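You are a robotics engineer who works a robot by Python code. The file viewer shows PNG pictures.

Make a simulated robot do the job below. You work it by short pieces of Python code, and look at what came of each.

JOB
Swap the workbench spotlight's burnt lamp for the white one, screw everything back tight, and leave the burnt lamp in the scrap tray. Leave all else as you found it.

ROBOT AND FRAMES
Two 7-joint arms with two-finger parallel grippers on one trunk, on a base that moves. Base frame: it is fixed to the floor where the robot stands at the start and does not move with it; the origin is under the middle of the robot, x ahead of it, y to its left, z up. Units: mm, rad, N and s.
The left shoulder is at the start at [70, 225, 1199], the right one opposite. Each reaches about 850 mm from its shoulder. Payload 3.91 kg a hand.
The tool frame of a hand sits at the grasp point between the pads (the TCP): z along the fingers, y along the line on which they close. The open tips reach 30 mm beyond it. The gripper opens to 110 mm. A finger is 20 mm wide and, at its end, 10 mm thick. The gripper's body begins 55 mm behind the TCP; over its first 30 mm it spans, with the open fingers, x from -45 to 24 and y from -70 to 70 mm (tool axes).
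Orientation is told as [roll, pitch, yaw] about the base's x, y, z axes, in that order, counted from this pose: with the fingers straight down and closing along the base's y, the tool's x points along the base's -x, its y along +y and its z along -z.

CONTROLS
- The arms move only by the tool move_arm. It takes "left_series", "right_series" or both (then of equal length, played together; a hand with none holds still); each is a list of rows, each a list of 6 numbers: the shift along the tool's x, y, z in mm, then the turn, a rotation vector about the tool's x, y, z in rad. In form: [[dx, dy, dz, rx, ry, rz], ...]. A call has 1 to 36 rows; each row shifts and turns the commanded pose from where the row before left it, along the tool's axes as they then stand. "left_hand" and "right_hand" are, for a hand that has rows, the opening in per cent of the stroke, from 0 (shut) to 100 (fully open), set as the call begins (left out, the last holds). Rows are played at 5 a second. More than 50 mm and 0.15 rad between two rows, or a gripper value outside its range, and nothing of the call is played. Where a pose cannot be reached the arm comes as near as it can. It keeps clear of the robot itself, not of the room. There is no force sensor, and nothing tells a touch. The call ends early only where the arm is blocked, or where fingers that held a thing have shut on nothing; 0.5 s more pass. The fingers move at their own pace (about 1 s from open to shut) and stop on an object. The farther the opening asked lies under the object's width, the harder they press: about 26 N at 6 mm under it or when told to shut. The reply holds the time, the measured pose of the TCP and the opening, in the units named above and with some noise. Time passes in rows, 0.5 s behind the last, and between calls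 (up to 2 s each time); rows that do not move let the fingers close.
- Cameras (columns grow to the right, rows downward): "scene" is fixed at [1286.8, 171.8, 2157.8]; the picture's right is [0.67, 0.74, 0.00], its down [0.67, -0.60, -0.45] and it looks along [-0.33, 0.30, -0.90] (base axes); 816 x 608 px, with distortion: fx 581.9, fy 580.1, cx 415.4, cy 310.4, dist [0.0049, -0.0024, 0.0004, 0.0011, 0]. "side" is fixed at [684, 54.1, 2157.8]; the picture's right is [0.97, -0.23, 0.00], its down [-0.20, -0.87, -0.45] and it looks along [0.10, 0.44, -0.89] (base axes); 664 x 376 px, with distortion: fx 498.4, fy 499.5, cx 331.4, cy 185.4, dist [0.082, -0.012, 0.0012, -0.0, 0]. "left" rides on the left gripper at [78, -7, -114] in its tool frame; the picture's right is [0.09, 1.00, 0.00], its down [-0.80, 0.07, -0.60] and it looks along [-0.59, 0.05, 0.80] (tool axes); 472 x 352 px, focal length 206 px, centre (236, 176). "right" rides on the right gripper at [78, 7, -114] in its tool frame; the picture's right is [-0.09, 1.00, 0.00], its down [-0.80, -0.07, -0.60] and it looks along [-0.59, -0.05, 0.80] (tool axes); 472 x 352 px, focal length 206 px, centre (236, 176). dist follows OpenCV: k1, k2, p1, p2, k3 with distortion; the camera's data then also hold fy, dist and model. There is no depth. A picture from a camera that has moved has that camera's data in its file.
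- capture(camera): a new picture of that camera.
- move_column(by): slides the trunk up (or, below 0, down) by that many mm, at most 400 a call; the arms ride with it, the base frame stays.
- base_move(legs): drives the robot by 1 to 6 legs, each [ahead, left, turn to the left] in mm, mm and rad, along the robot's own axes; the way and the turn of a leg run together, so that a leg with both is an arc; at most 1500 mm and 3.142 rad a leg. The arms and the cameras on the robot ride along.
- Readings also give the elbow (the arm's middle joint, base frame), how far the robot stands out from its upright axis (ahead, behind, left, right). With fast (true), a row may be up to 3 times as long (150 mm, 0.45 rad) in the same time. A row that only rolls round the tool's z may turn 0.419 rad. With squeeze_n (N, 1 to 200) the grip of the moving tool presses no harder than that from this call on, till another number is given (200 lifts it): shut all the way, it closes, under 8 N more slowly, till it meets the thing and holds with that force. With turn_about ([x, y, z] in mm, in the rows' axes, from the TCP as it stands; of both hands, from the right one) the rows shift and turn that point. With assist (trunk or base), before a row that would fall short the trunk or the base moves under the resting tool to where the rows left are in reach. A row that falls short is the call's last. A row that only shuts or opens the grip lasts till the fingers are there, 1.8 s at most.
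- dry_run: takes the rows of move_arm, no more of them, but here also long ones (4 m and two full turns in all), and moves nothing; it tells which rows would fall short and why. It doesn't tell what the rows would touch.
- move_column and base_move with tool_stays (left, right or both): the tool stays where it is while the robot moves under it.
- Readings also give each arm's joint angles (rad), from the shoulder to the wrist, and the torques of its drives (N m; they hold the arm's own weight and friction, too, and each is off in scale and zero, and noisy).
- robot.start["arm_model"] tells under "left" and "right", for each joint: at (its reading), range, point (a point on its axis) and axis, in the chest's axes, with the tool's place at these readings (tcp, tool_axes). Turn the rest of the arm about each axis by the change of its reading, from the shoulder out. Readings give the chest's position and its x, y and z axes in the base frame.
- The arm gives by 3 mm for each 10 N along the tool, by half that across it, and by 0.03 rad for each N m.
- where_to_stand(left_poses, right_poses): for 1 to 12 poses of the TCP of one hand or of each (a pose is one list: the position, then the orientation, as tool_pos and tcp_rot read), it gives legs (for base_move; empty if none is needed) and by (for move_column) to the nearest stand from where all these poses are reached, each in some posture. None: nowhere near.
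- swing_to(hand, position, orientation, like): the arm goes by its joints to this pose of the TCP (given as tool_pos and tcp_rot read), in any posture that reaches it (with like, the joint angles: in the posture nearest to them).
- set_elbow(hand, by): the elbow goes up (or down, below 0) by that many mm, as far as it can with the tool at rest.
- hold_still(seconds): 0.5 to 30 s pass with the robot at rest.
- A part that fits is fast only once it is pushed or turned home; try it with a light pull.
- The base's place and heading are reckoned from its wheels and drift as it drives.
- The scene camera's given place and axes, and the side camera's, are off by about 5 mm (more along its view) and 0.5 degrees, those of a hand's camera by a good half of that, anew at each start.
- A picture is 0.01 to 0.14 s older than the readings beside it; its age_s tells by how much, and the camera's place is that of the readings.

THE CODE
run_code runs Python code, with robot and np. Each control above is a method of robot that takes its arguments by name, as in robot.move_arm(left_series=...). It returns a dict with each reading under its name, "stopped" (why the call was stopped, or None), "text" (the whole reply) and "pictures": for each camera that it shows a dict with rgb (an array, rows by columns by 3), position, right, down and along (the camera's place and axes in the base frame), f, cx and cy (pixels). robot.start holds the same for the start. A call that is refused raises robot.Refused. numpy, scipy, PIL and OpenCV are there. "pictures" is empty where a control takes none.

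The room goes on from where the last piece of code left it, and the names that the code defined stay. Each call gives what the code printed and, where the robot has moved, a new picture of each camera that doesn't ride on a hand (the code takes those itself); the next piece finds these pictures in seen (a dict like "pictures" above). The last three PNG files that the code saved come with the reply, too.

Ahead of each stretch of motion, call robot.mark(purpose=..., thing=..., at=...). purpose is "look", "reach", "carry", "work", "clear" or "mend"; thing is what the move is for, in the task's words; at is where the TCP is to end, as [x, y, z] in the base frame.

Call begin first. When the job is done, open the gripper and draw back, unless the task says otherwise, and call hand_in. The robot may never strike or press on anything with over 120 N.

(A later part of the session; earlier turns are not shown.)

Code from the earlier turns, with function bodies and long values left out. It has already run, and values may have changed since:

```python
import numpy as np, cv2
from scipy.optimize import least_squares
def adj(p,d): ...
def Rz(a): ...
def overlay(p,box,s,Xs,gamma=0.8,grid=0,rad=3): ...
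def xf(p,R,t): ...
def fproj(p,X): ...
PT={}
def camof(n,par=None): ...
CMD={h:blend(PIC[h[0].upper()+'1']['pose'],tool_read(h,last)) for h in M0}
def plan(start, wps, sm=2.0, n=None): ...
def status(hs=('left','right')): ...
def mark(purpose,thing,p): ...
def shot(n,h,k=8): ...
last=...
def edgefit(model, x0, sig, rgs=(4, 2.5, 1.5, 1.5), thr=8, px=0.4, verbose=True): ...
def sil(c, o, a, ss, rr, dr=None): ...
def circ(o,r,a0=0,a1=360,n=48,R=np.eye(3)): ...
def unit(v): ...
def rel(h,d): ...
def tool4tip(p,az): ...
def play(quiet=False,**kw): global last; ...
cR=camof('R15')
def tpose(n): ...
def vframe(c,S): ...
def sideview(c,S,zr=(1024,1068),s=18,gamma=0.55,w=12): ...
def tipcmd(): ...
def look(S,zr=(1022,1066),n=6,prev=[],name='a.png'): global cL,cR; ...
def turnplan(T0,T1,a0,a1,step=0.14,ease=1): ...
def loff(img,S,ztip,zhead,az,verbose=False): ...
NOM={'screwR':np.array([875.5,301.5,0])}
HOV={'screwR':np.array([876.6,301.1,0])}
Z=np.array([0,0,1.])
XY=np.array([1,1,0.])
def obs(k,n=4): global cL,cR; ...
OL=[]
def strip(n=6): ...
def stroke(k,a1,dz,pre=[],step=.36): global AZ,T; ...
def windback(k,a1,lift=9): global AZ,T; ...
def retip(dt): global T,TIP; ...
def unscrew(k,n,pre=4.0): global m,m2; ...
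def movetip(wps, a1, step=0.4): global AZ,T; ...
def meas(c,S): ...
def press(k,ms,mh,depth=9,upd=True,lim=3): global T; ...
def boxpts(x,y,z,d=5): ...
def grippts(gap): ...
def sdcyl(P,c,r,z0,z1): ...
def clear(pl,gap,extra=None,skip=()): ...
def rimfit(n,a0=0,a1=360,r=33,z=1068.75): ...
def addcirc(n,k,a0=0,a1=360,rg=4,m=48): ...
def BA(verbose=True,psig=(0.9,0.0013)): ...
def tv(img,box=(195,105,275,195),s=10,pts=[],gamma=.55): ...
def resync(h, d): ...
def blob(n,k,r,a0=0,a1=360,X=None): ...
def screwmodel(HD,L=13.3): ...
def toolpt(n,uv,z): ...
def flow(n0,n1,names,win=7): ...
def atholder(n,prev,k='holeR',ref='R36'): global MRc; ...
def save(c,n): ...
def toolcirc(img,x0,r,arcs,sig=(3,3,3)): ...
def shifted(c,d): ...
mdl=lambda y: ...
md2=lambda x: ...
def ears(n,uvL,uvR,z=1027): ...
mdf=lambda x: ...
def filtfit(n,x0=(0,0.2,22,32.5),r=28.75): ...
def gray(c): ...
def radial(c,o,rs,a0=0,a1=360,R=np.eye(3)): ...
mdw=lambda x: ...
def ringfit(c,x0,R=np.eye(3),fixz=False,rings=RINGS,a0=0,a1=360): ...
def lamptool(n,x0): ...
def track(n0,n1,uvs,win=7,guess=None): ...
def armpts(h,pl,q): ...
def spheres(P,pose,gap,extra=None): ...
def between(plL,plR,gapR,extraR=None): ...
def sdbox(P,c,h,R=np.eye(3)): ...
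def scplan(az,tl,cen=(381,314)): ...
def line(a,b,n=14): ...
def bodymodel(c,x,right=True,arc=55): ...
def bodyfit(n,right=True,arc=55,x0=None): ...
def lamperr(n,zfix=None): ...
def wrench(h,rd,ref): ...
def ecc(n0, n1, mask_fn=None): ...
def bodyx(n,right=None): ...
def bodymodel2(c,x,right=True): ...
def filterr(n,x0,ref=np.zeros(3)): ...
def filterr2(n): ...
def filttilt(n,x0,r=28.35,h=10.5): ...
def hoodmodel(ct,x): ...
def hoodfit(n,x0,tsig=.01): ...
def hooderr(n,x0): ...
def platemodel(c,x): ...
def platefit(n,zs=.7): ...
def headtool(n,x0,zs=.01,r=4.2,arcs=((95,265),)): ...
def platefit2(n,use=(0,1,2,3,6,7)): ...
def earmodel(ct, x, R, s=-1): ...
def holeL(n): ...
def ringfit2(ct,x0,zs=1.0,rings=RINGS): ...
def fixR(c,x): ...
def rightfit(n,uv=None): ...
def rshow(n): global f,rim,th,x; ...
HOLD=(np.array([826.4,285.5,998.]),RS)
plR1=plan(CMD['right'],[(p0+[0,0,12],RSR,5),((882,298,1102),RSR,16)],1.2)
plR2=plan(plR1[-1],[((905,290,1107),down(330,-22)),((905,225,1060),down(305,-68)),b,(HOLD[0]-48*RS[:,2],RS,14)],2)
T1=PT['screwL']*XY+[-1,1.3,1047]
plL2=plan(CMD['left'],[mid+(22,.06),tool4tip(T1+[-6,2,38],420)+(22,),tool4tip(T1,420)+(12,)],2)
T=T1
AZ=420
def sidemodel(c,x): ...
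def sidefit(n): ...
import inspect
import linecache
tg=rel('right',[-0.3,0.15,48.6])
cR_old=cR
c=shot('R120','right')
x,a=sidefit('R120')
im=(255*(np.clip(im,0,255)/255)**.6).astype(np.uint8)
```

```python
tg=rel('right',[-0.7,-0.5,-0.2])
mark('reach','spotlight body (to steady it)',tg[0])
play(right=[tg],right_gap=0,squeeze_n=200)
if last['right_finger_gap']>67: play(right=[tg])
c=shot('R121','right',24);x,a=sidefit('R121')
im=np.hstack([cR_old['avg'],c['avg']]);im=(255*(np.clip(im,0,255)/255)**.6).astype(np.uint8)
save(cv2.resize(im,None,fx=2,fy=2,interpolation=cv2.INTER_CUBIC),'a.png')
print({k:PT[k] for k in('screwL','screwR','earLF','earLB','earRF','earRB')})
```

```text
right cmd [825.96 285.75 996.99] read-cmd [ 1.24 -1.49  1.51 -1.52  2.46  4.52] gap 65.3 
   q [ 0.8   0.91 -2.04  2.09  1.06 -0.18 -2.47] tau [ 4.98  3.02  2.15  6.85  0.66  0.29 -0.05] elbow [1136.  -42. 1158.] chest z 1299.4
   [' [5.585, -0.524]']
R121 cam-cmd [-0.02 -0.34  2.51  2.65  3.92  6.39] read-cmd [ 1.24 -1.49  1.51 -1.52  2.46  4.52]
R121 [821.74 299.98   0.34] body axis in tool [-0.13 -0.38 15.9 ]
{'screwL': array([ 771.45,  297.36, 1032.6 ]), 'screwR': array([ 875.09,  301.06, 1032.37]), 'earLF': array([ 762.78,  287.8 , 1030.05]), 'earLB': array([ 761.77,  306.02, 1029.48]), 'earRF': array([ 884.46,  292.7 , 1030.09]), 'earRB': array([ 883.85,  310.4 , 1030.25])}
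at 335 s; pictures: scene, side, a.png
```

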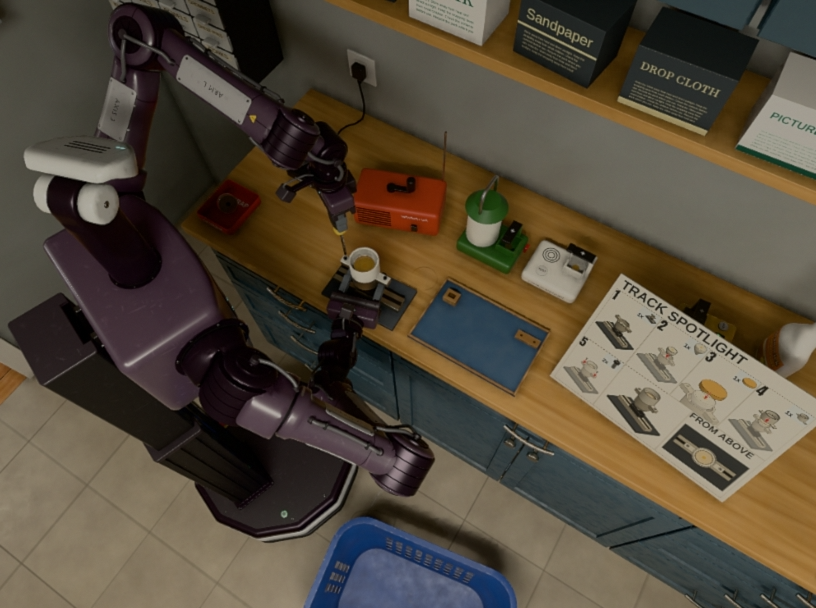

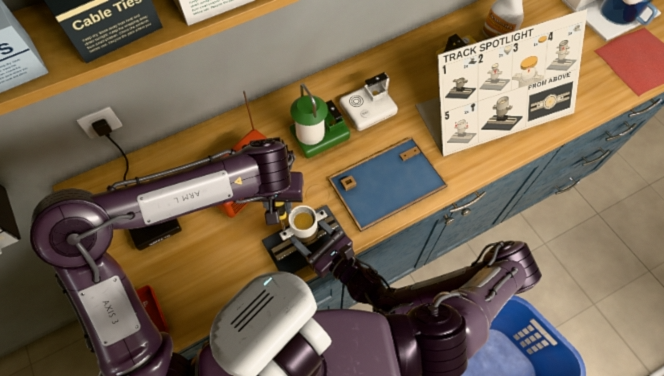

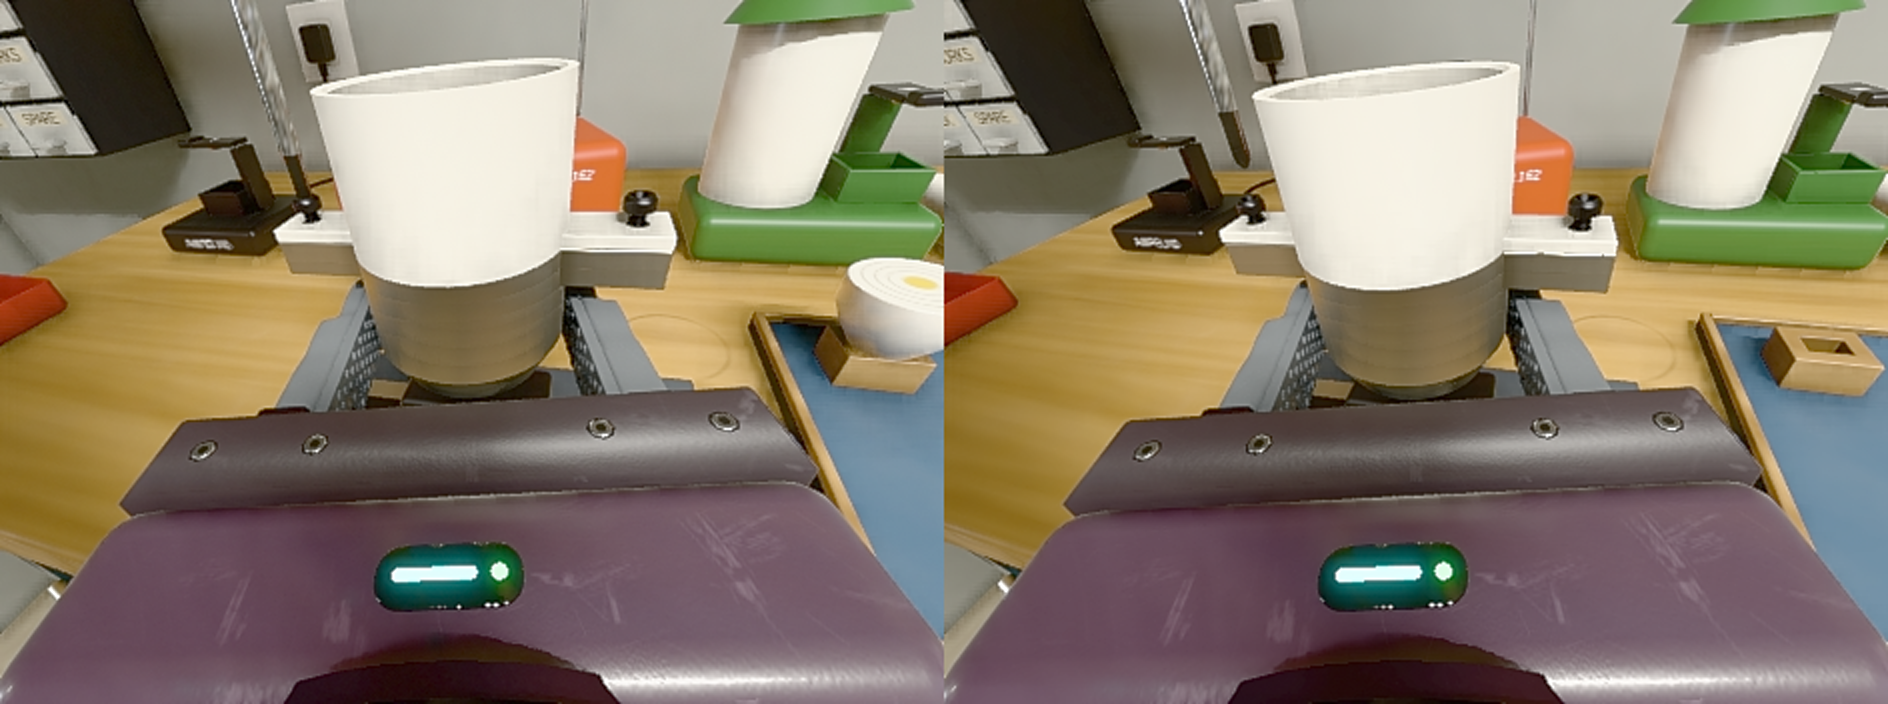

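```python
def register(cold,img):
    a=cold['avg'].mean(2).astype(np.uint8);b=img.mean(2).astype(np.uint8)
    # features on the spotlight, with known places
    X=[PT['earLF'],PT['earRF'],PT['earRB'],PT['earLF']-Z*13,PT['earRF']-Z*13,PT['earLF']-Z*3,PT['earRF']-Z*3]
    uv=[fproj(cold,x)[0] for x in X]
    def ray(u): 
        d=np.array(cold['along'])+np.array(cold['right'])*(u[0]-cold['cx'])/cold['f']+np.array(cold['down'])*(u[1]-cold['cy'])/cold['f'];return unit(d)
    p0=np.array(cold['position'])
    for u in[(157,45),(287,31),(179,124),(281,124),(285,105),(279,143)]:
        d=ray(u);t=(292-p0[1])/d[1];X.append(p0+d*t);uv.append(np.array(u,float))
    n=len(X)
    for u in[(157,20),(82,121),(133,125),(346,128),(376,158),(31,150),(433,100),(92,65),(30,75),(366,10),(456,50)]:
        d=ray(u);t=min((912-p0[2])/d[2] if d[2]<0 else 1e4,(620-p0[1])/d[1]);X.append(p0+d*t);uv.append(np.array(u,float))
    u0=np.float32(uv);u1,s,e=cv2.calcOpticalFlowPyrLK(a,b,u0,u0.copy(),winSize=(11,11),maxLevel=1,flags=cv2.OPTFLOW_USE_INITIAL_FLOW)
    X=np.array(X);w=np.r_[np.ones(n)/.2,np.ones(len(X)-n)/.8][:,None]
    so=least_squares(lambda d:np.r_[((fproj(adj(cold,d*[1,1,1,.005,.005,.005]),X)-u1)*w).ravel(),d/2],np.zeros(6),loss='cauchy')
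    d=so.x*[1,1,1,.005,.005,.005];q=dict(adj(cold,d),avg=img);q.pop('g',None)
    print(d*[1,1,1,1e3,1e3,1e3]);print(np.c_[u1-u0,fproj(q,X)-u1].round(2))
    return q
cR=register(OL[-1][0],c['avg'])
NOLD=len(OL)
m2=obs('screwL');print(meas(cR,PT['screwR']))
save(np.hstack([sideview(k,PT[s],(1014,1066),14,w=12) for s in('screwL','screwR') for k in(camof('R15'),OL[NOLD-1][0],cR)]),'b.png');strip(2)
```

```text
[ 1.71  0.55  0.89 -1.55 -0.4  11.54]
[[ 0.51  0.4  -0.09  0.14]
 [-1.23  2.77  0.12 -0.91]
 [-0.92  1.95  0.31 -0.33]
 [ 0.81  0.31 -0.45  0.05]
 [-0.33  1.7  -0.72 -0.  ]
 [ 0.36  0.29  0.04  0.21]
 [-0.74  1.12 -0.36  0.7 ]
 [-0.95  1.97  1.   -0.48]
 [-0.35  1.87 -0.88  0.31]
 [-0.92  0.8   0.86 -0.11]
 [-1.67  1.82  0.72 -0.39]
 [-1.04  1.55  0.01  0.05]
 [-0.13  1.38 -0.77 -0.11]
 [ 2.39 -1.31 -0.12  1.13]
 [ 2.56 -0.78  0.01 -0.05]
 [ 0.15  0.01  1.75 -0.58]
 [ 1.56  0.11 -0.01  0.49]
 [ 1.18  2.75  0.06 -1.7 ]
 [ 3.27 -1.01 -0.15 -0.22]
 [12.94  0.26 -9.99  0.51]
 [ 2.66 -0.63  0.1   0.12]
 [ 4.16 -0.43 -0.48 -0.35]
 [ 2.33 -0.08  0.32  0.08]
 [ 3.34  0.19  0.31  0.26]]
junction z 1063.45  bit centre 2.05  highlight z 1036.65
   left cam offset [-1.28 -1.75] tool [2.16 0.24] read-cmd [ 1.61 -1.   -0.71 -2.13 -4.58 -4.14] tau [ 9.6   2.62  7.69 -3.78  0.11 -0.05 -0.02] gap 28.9
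junction z 1046.45  bit centre -1.65  highlight z 1033.20
(np.float64(1046.4500000000232), np.float64(-1.6500000000000226), np.float64(1033.2000000000353))
scaled by 0.9821428571428571
at 335 s; pictures: b.png, a.png
```

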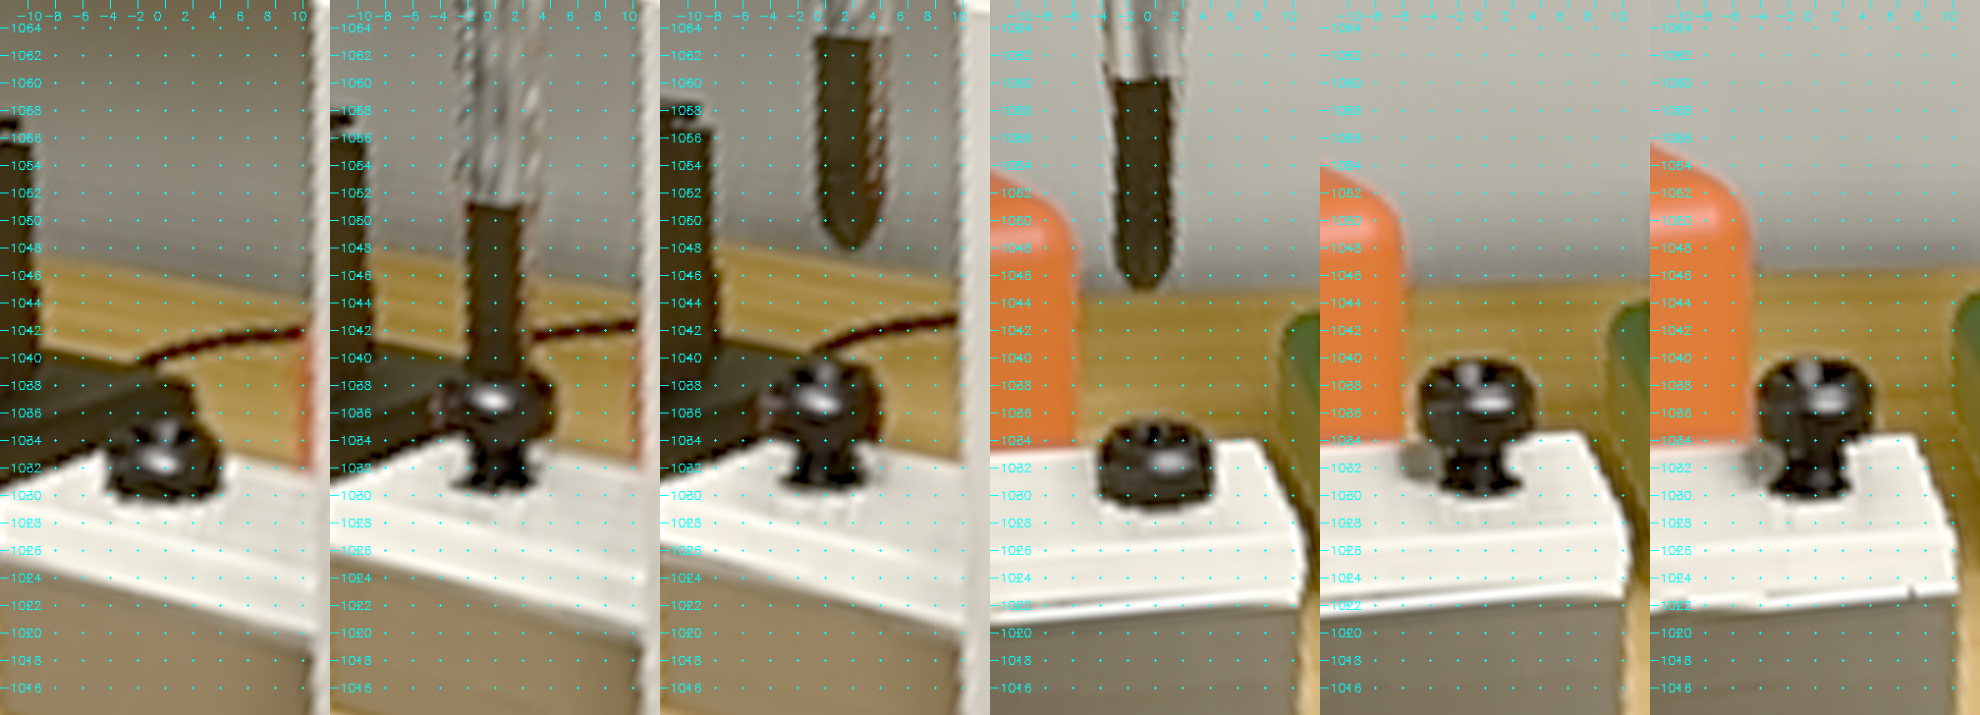

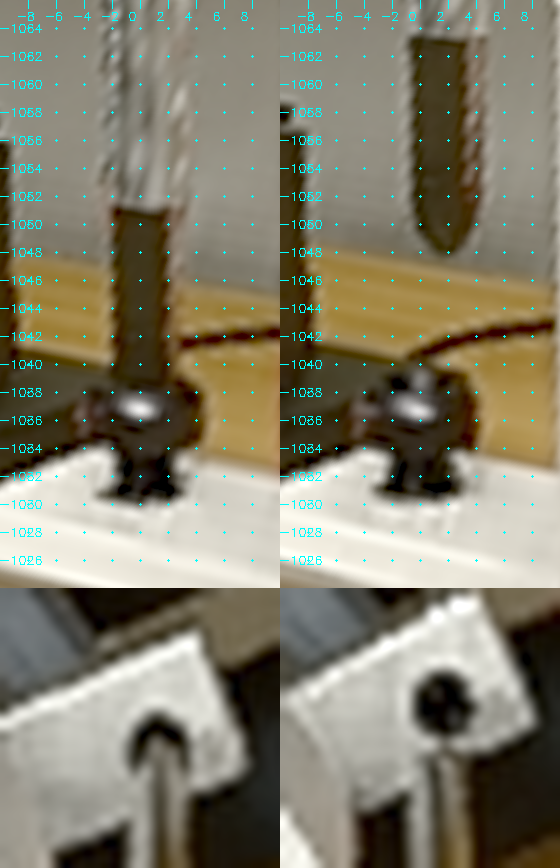

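```python
T=T+0.8*m2[3]-Z*7
mark('reach','left screw',tool4tip(T,AZ)[0])
play(left=plan(CMD['left'],[tool4tip(T,AZ)+(5,)],sm=1),quiet=True)
m2=obs('screwL');strip(3);print(T);REF0=last
```

```text
junction z 1057.35  bit centre 0.70  highlight z 1036.65
   left cam offset [-0.88  0.2 ] tool [0.27 0.87] read-cmd [ 1.72 -1.63  1.19 -2.13 -4.58 -4.14] tau [ 9.4   2.15  7.8  -3.76  0.16 -0.09 -0.04] gap 28.9
[ 769.43  297.26 1040.  ]
at 335 s; pictures: scene, side, a.png
```

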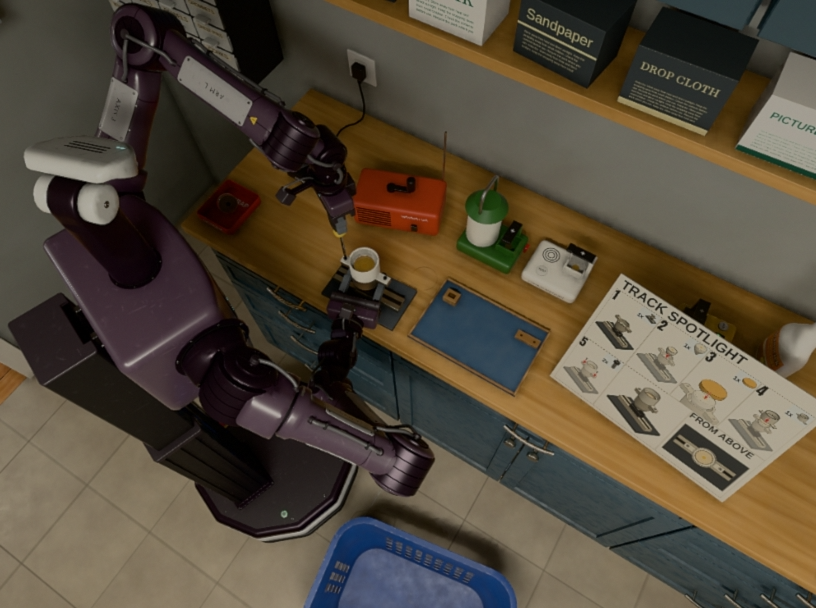

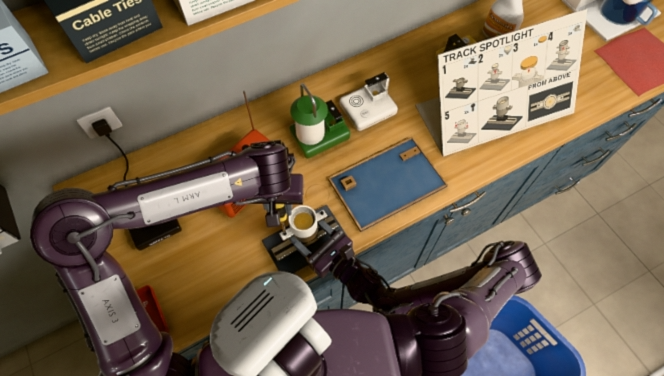

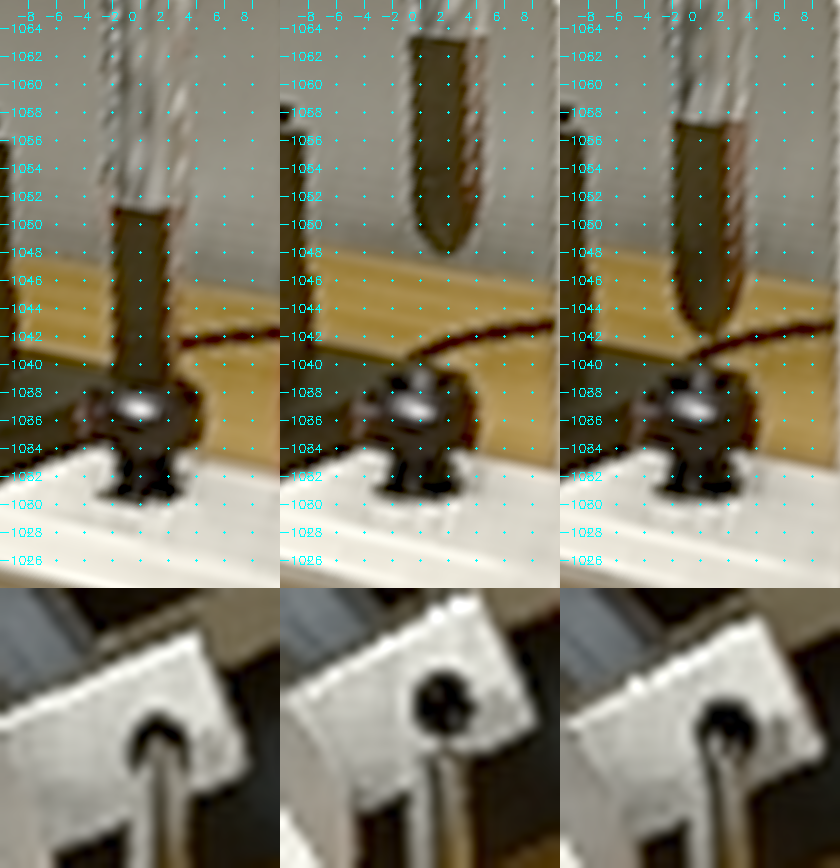

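```python
k='screwL';HOV[k]=T*XY
m=(1051.0,0.0,1036.7,np.zeros(3),np.zeros(3))
m2=m2[:3]+(m2[3]*.8,m2[4])
pl=press(k,m,m2,m2[0]-m[0]+3.3)
mark('work','left screw',pl[-1][0])
play(left=pl,quiet=True);m3=obs(k);strip(3);print(T,wrench('left',last,REF0))
```

```text
correction [-0.84  0.05]
junction z 1051.05  bit centre 0.25  highlight z 1036.70
   left cam offset [-0.29  0.16] tool [0.01 0.33] read-cmd [ 3.01 -0.56  5.54  3.2  -5.35 -1.16] tau [ 7.1   1.16  4.63 -1.87  0.28 -0.05 -0.04] gap 28.9
[ 768.58  297.31 1030.35] [ 0.29 -2.1  10.58  0.48  0.24  0.01]
at 336 s; pictures: scene, side, a.png
```

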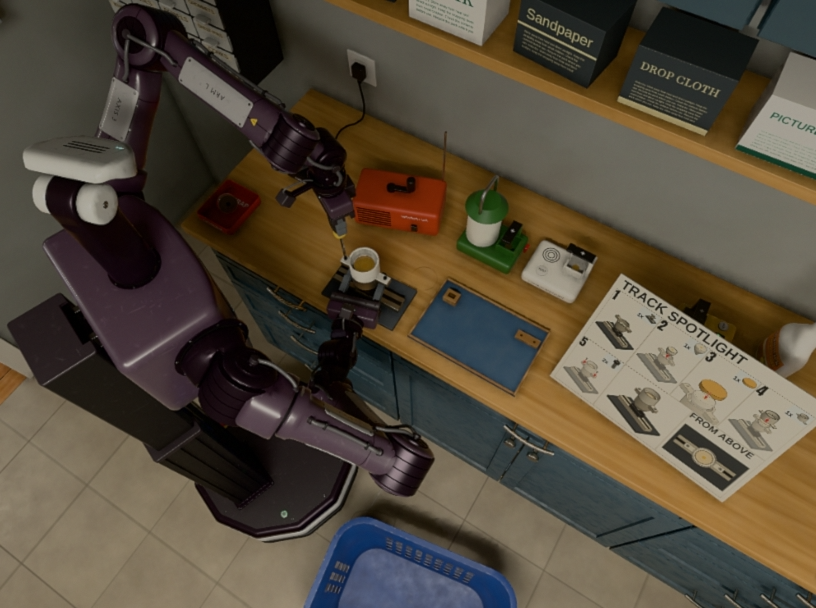

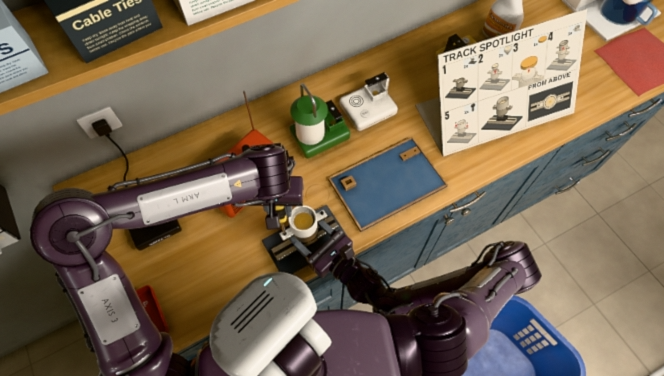

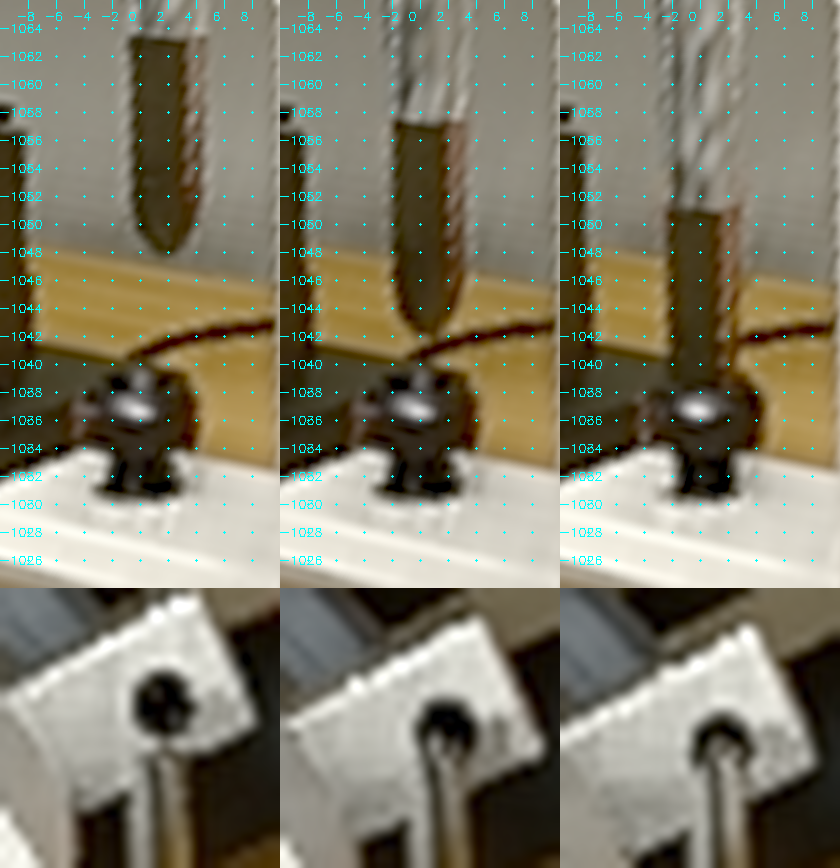

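```python
NOM[k]=np.array([769.3,298.2,0])
m=stroke(k,62,-0.8,step=.33);strip(3);status(('left',));print(wrench('left',last,REF0))
```

```text
turned
junction z 1050.25  bit centre 0.35  highlight z 1035.95
   left cam offset [0.13 0.63] tool [-0.61  0.18] read-cmd [ 1.99 -1.04  5.24 -5.5  -2.77 -1.03] tau [ 7.1   2.44  2.26 -3.9   0.11 -0.42 -0.1 ] gap 28.9
left cmd [ 769.25  298.13 1187.06] read-cmd [ 1.99 -1.04  5.24 -5.5  -2.77 -1.03] gap 28.9 
   q [ 2.71  0.06 -2.32  1.91 -0.57  0.9  -3.  ] tau [ 7.1   2.44  2.26 -3.9   0.11 -0.42 -0.1 ] elbow [ 492.  182. 1565.] chest z 1299.5
[  0.7  -12.35   9.29   2.36   0.77   0.08]
at 341 s; pictures: scene, side, a.png
```

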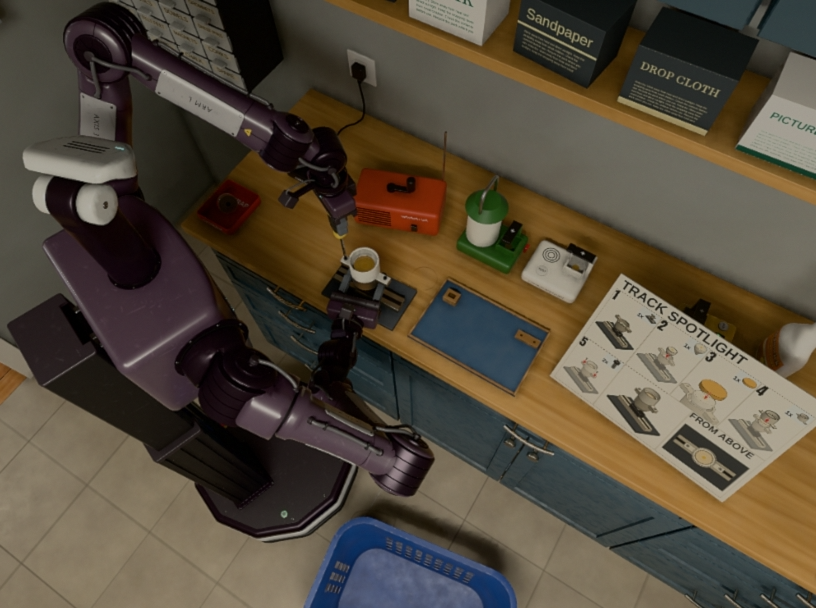

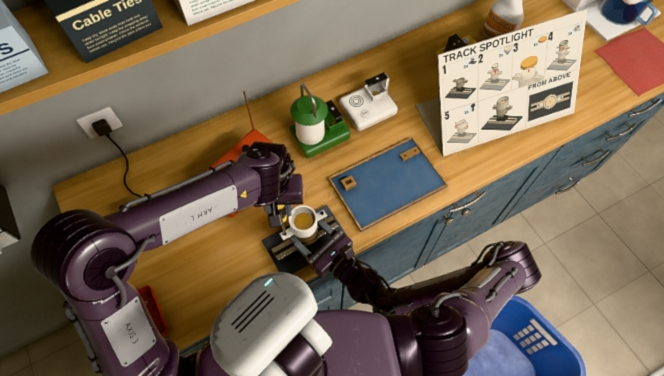

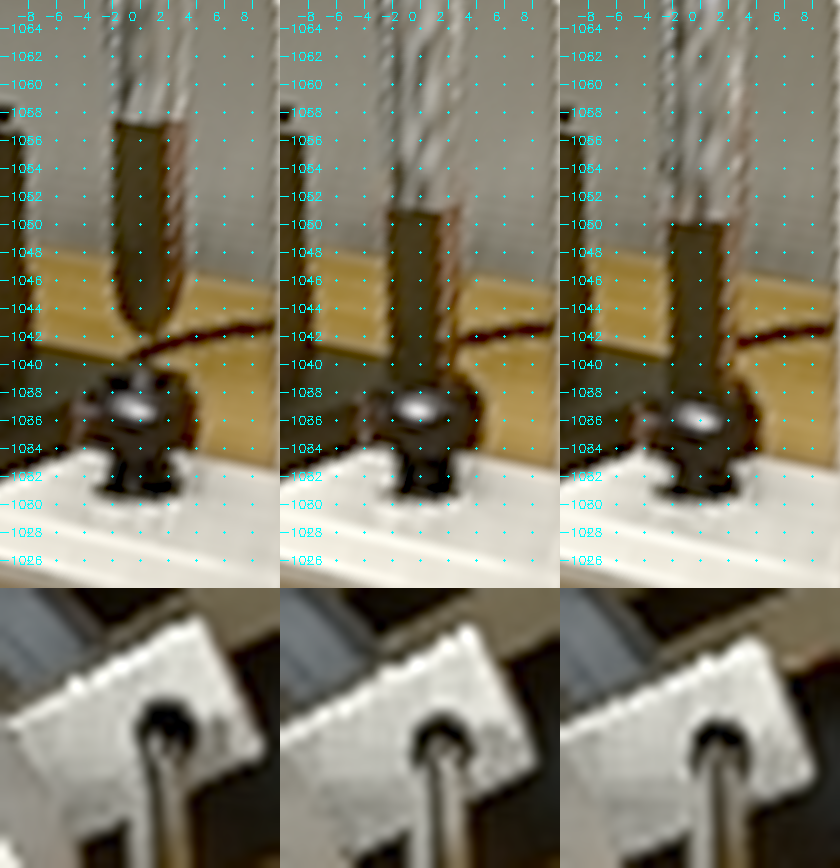

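```python
DT=np.array([-.1,.25,0])
def screwin(k,n,a0=418,a1=62,pre=3.6):
    global m,m2
    for i in range(n):
        m2=windback(k,a0,9.3)
        if abs(m2[2]-m[2])>.3: print('screw moved');break
        z0=m[0];ms=m[:4]+(DT,);mh=m2
        m=stroke(k,a1,-.8,press(k,ms,mh,m2[0]-m[0]+pre,lim=2.2))
        print('T',T)
        if not .55<z0-m[0]<1.05 or abs(m[1])>.7: print('changed',m[0]-z0);break
    strip()
screwin(k,1)
```

```text
wound back
junction z 1055.50  bit centre 1.20  highlight z 1035.95
   left cam offset [-0.45 -0.49] tool [0.66 0.12] read-cmd [ 3.42  0.16  0.24  1.33 -4.4   2.75] tau [ 9.73  2.23  8.32 -3.54  0.04 -0.02 -0.08] gap 28.9
correction [-0.39 -0.79]
turned
junction z 1049.60  bit centre 0.40  highlight z 1035.30
   left cam offset [0.1  0.43] tool [-0.42  0.11] read-cmd [  1.7    0.09   4.59 -12.44   5.46  -2.07] tau [ 7.88  2.76  3.42 -4.16  0.19 -0.82 -0.03] gap 28.9
T [ 769.3  298.2 1029.2]
at 350 s; pictures: scene, side, a.png
```

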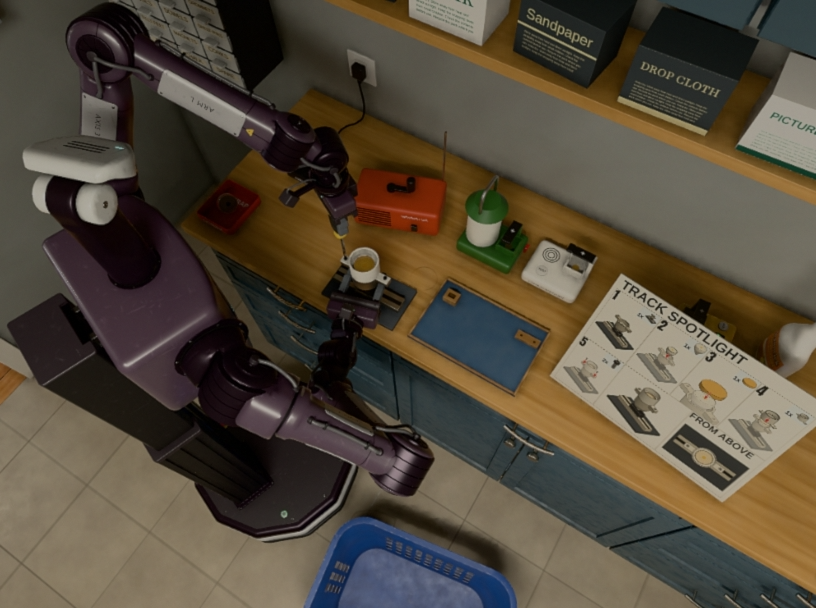

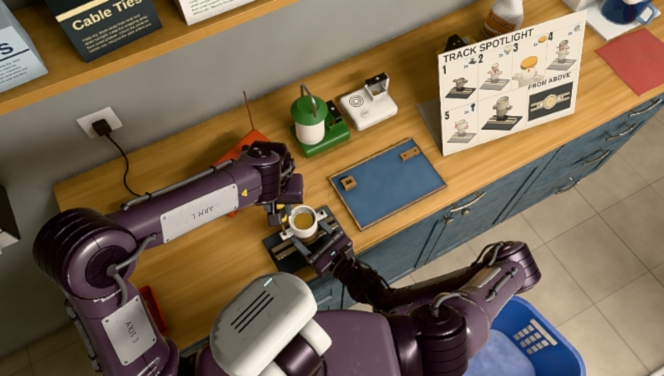

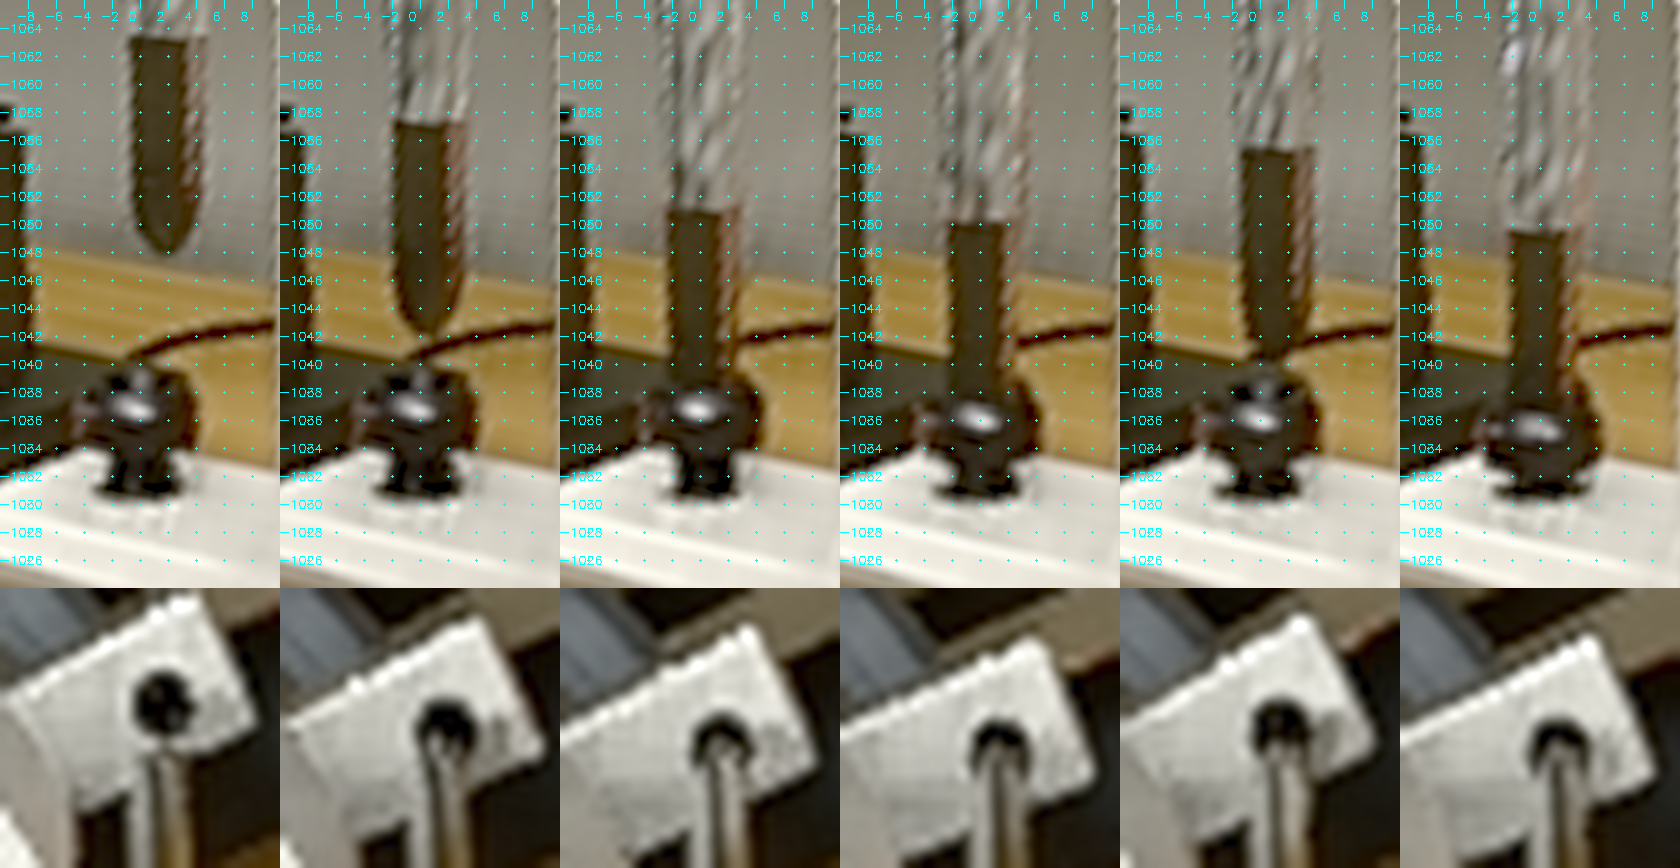

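```python
NOM[k]=np.array([769.0,297.4,0])
screwin(k,1,423,62)
if m[0]<1049.05: screwin(k,1,423,62)
status(('left',))
```

```text
wound back
junction z 1056.30  bit centre -0.30  highlight z 1035.30
   left cam offset [-0.2   1.23] tool [-1.01  0.73] read-cmd [ 2.87 -1.94  2.39  1.75  2.44 -0.56] tau [ 9.4   2.01  7.8  -3.55  0.04  0.05 -0.1 ] gap 28.9
correction [0.02 1.06]
turned
junction z 1048.70  bit centre 0.40  highlight z 1034.55
   left cam offset [-0.18  0.1 ] tool [-0.01  0.21] read-cmd [ 1.7  -0.8   5.29  3.91 -2.12 -3.08] tau [ 7.48  2.69  3.19 -3.93  0.3  -0.07 -0.1 ] gap 28.9
T [ 769.   297.4 1027.4]
wound back
junction z 1054.95  bit centre 0.25  highlight z 1034.50
   left cam offset [ 0.19 -0.02] tool [-0.07 -0.18] read-cmd [ 2.42  0.27  2.89 -4.07  2.03  3.46] tau [ 9.91  2.58  8.36 -3.34  0.13 -0.12 -0.12] gap 28.9
correction [ 0.37 -0.22]
turned
junction z 1047.90  bit centre 0.40  highlight z 1033.50
   left cam offset [0.2  0.73] tool [-0.74  0.17] read-cmd [ 3.29 -0.02  5.14 -4.97  0.34  1.94] tau [ 7.15  3.05  3.41 -3.78  0.35 -0.75 -0.05] gap 28.9
T [ 769.    297.4  1026.05]
left cmd [ 768.95  297.33 1183.56] read-cmd [ 3.29 -0.02  5.14 -4.97  0.34  1.94] gap 28.9 
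   q [ 2.7   0.06 -2.32  1.91 -0.57  0.89 -3.  ] tau [ 7.15  3.05  3.41 -3.78  0.35 -0.75 -0.05] elbow [ 494.  184. 1565.] chest z 1299.9
at 368 s; pictures: scene, side, a.png
```

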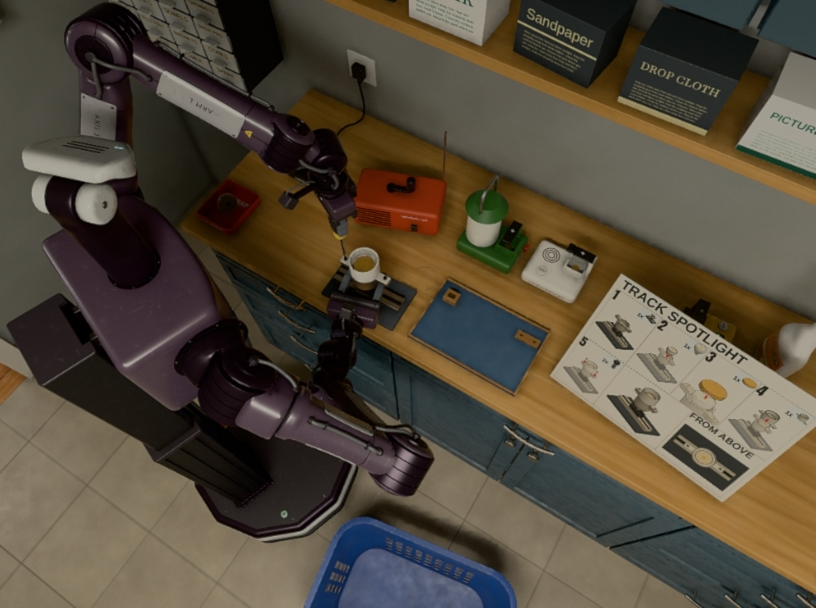

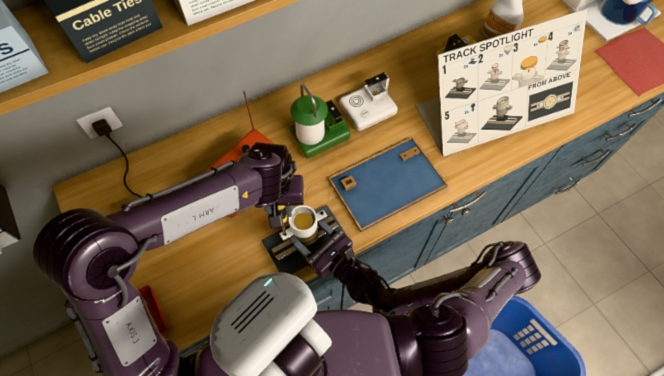

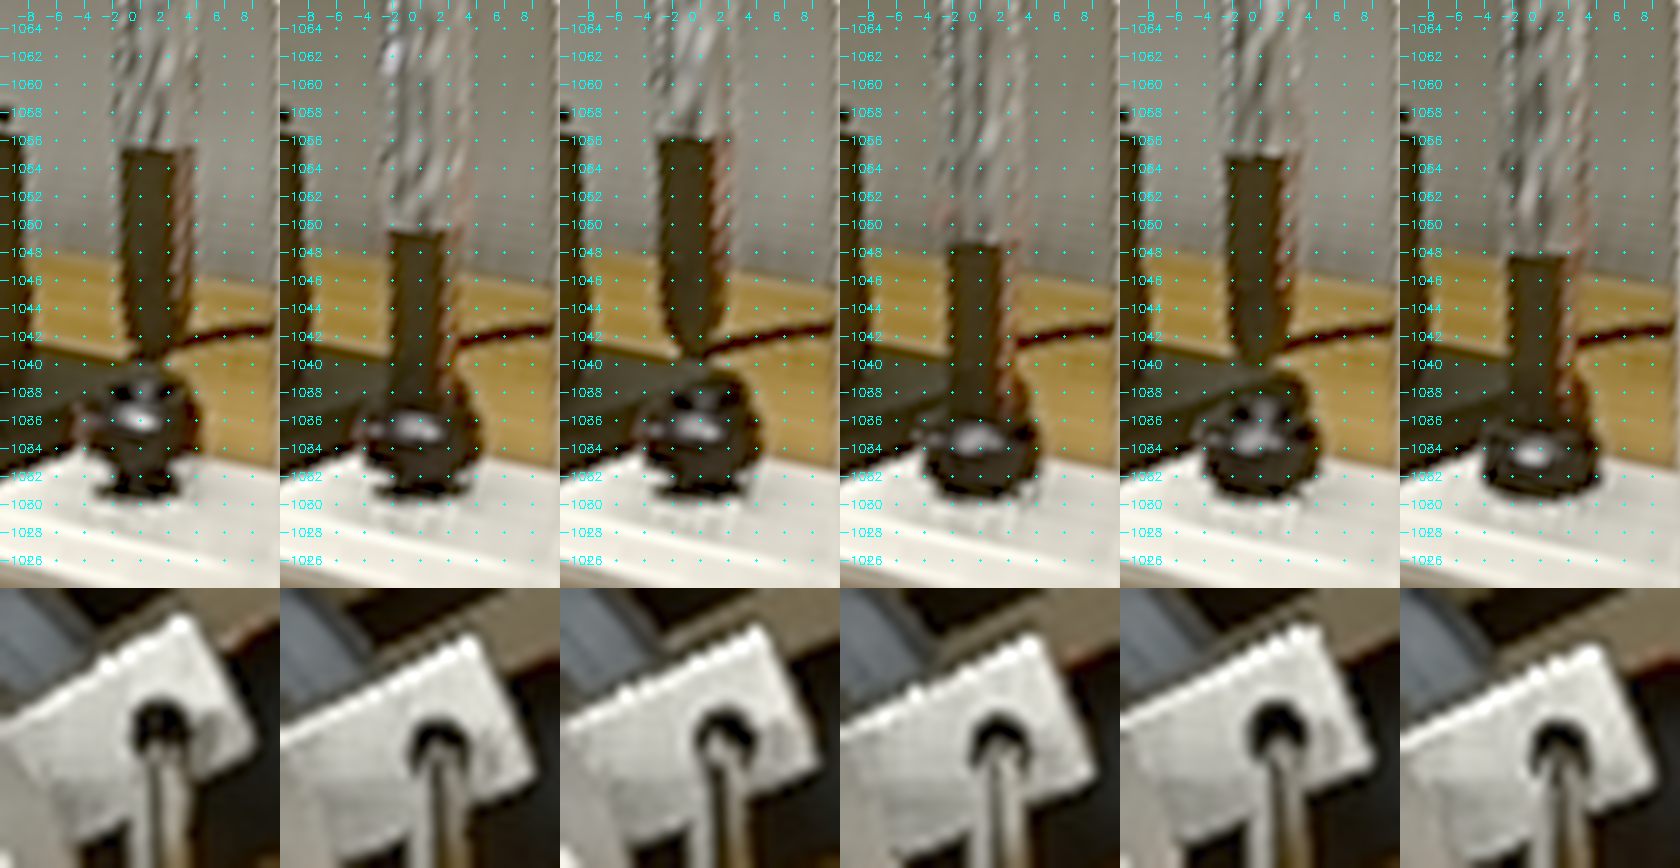

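```python
for i,(c_,L_) in enumerate(OL[:NOLD]):
    print(i,end=' L: ');meas(c_,PT['screwL']);print('      R: ',end='');meas(c_,PT['screwR'])
```

```text
0 L: junction z 1048.75  bit centre 3.35  highlight z 1032.85
      R: junction z 1048.60  bit centre -0.45  highlight z 1034.25
1 L: junction z 1048.75  bit centre 2.80  highlight z 1032.85
      R: junction z 1052.85  bit centre -1.55  highlight z 1034.65
2 L: junction z 1048.80  bit centre 2.60  highlight z 1032.85
      R: junction z 1049.40  bit centre -0.40  highlight z 1035.15
3 L: junction z 1048.80  bit centre 2.30  highlight z 1032.85
      R: junction z 1052.60  bit centre -0.30  highlight z 1035.15
4 L: junction z 1048.80  bit centre -0.05  highlight z 1032.85
      R: junction z 1050.25  bit centre -0.30  highlight z 1035.70
5 L: junction z 1048.75  bit centre 2.80  highlight z 1032.85
      R: junction z 1053.30  bit centre 0.70  highlight z 1035.80
6 L: junction z 1048.80  bit centre 2.45  highlight z 1032.85
      R: junction z 1051.10  bit centre -0.35  highlight z 1036.75
7 L: junction z 1048.80  bit centre 2.65  highlight z 1032.85
      R: junction z 1056.00  bit centre -0.80  highlight z 1036.75
8 L: junction z 1048.75  bit centre 0.85  highlight z 1032.85
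      R: junction z 1051.15  bit centre -0.45  highlight z 1036.70
9 L: junction z 1048.80  bit centre 1.15  highlight z 1032.85
      R: junction z 1060.70  bit centre -1.15  highlight z 1036.70
10 L: junction z 1054.65  bit centre -0.15  highlight z 1032.85
      R: junction z 1045.60  bit centre -3.00  highlight z 1032.35
11 L: junction z 1048.20  bit centre 0.30  highlight z 1032.85
      R: junction z 1045.55  bit centre -3.00  highlight z 1032.30
12 L: junction z 1047.90  bit centre 0.20  highlight z 1033.55
      R: junction z 1045.55  bit centre -3.00  highlight z 1032.30
13 L: junction z 1054.20  bit centre 1.70  highlight z 1033.55
      R: junction z 1045.55  bit centre -3.00  highlight z 1032.30
14 L: junction z 1048.75  bit centre 0.30  highlight z 1034.30
      R: junction z 1045.55  bit centre -3.00  highlight z 1032.30
15 L: junction z 1053.90  bit centre -0.35  highlight z 1034.30
      R: junction z 1045.60  bit centre -3.00  highlight z 1032.35
16 L: junction z 1049.45  bit centre 0.10  highlight z 1035.20
      R: junction z 1045.60  bit centre -3.00  highlight z 1032.35
17 L: junction z 1055.05  bit centre 1.00  highlight z 1035.25
      R: junction z 1045.55  bit centre -3.00  highlight z 1032.30
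18 L: junction z 1050.30  bit centre 0.20  highlight z 1036.15
      R: junction z 1045.55  bit centre -2.95  highlight z 1032.30
19 L: junction z 1054.55  bit centre -0.65  highlight z 1036.15
      R: junction z 1045.55  bit centre -3.00  highlight z 1032.30
20 L: junction z 1051.10  bit centre 0.40  highlight z 1036.85
      R: junction z 1045.55  bit centre -3.00  highlight z 1032.30
21 L: junction z 1058.95  bit centre 3.45  highlight z 1036.80
      R: junction z 1045.55  bit centre -3.00  highlight z 1032.30
22 L: junction z 1051.20  bit centre 0.40  highlight z 1036.85
      R: junction z 1045.55  bit centre -3.00  highlight z 1032.30
23 L: junction z 1051.25  bit centre 0.65  highlight z 1036.85
      R: junction z 1045.55  bit centre -3.00  highlight z 1032.30
at 368 s; pictures: none, as the robot has not moved
```

```python
m2=windback(k,423,9.3)
ms=m[:4]+(DT,)
m=stroke(k,160,-.6,press(k,ms,m2,m2[0]-m[0]+4.2,lim=2.2));strip(4);status(('left',));print(T)
```

```text
wound back
junction z 1054.40  bit centre 2.35  highlight z 1033.50
   left cam offset [-0.62 -1.46] tool [ 1.58 -0.11] read-cmd [ 3.24 -0.44  3.14  4.39 -3.39  1.47] tau [ 9.98  2.36  8.2  -3.72  0.19  0.   -0.11] gap 28.9
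correction [-0.74 -1.91]
turned
junction z 1047.30  bit centre 0.75  highlight z 1033.10
   left cam offset [-0.32  0.16] tool [-0.35 -0.04] read-cmd [ 2.92 -1.23  8.14 -3.42  8.1   3.46] tau [ 7.24  2.74  4.41 -3.71  0.51 -0.51 -0.11] gap 28.9
left cmd [ 769.08  297.36 1181.56] read-cmd [ 2.92 -1.23  8.14 -3.42  8.1   3.46] gap 28.9 
   q [ 2.6   0.13 -2.2   1.89 -0.79  0.83 -1.38] tau [ 7.24  2.74  4.41 -3.71  0.51 -0.51 -0.11] elbow [ 480.  215. 1549.] chest z 1299.6
[ 769.    297.4  1024.05]
at 377 s; pictures: scene, side, a.png
```

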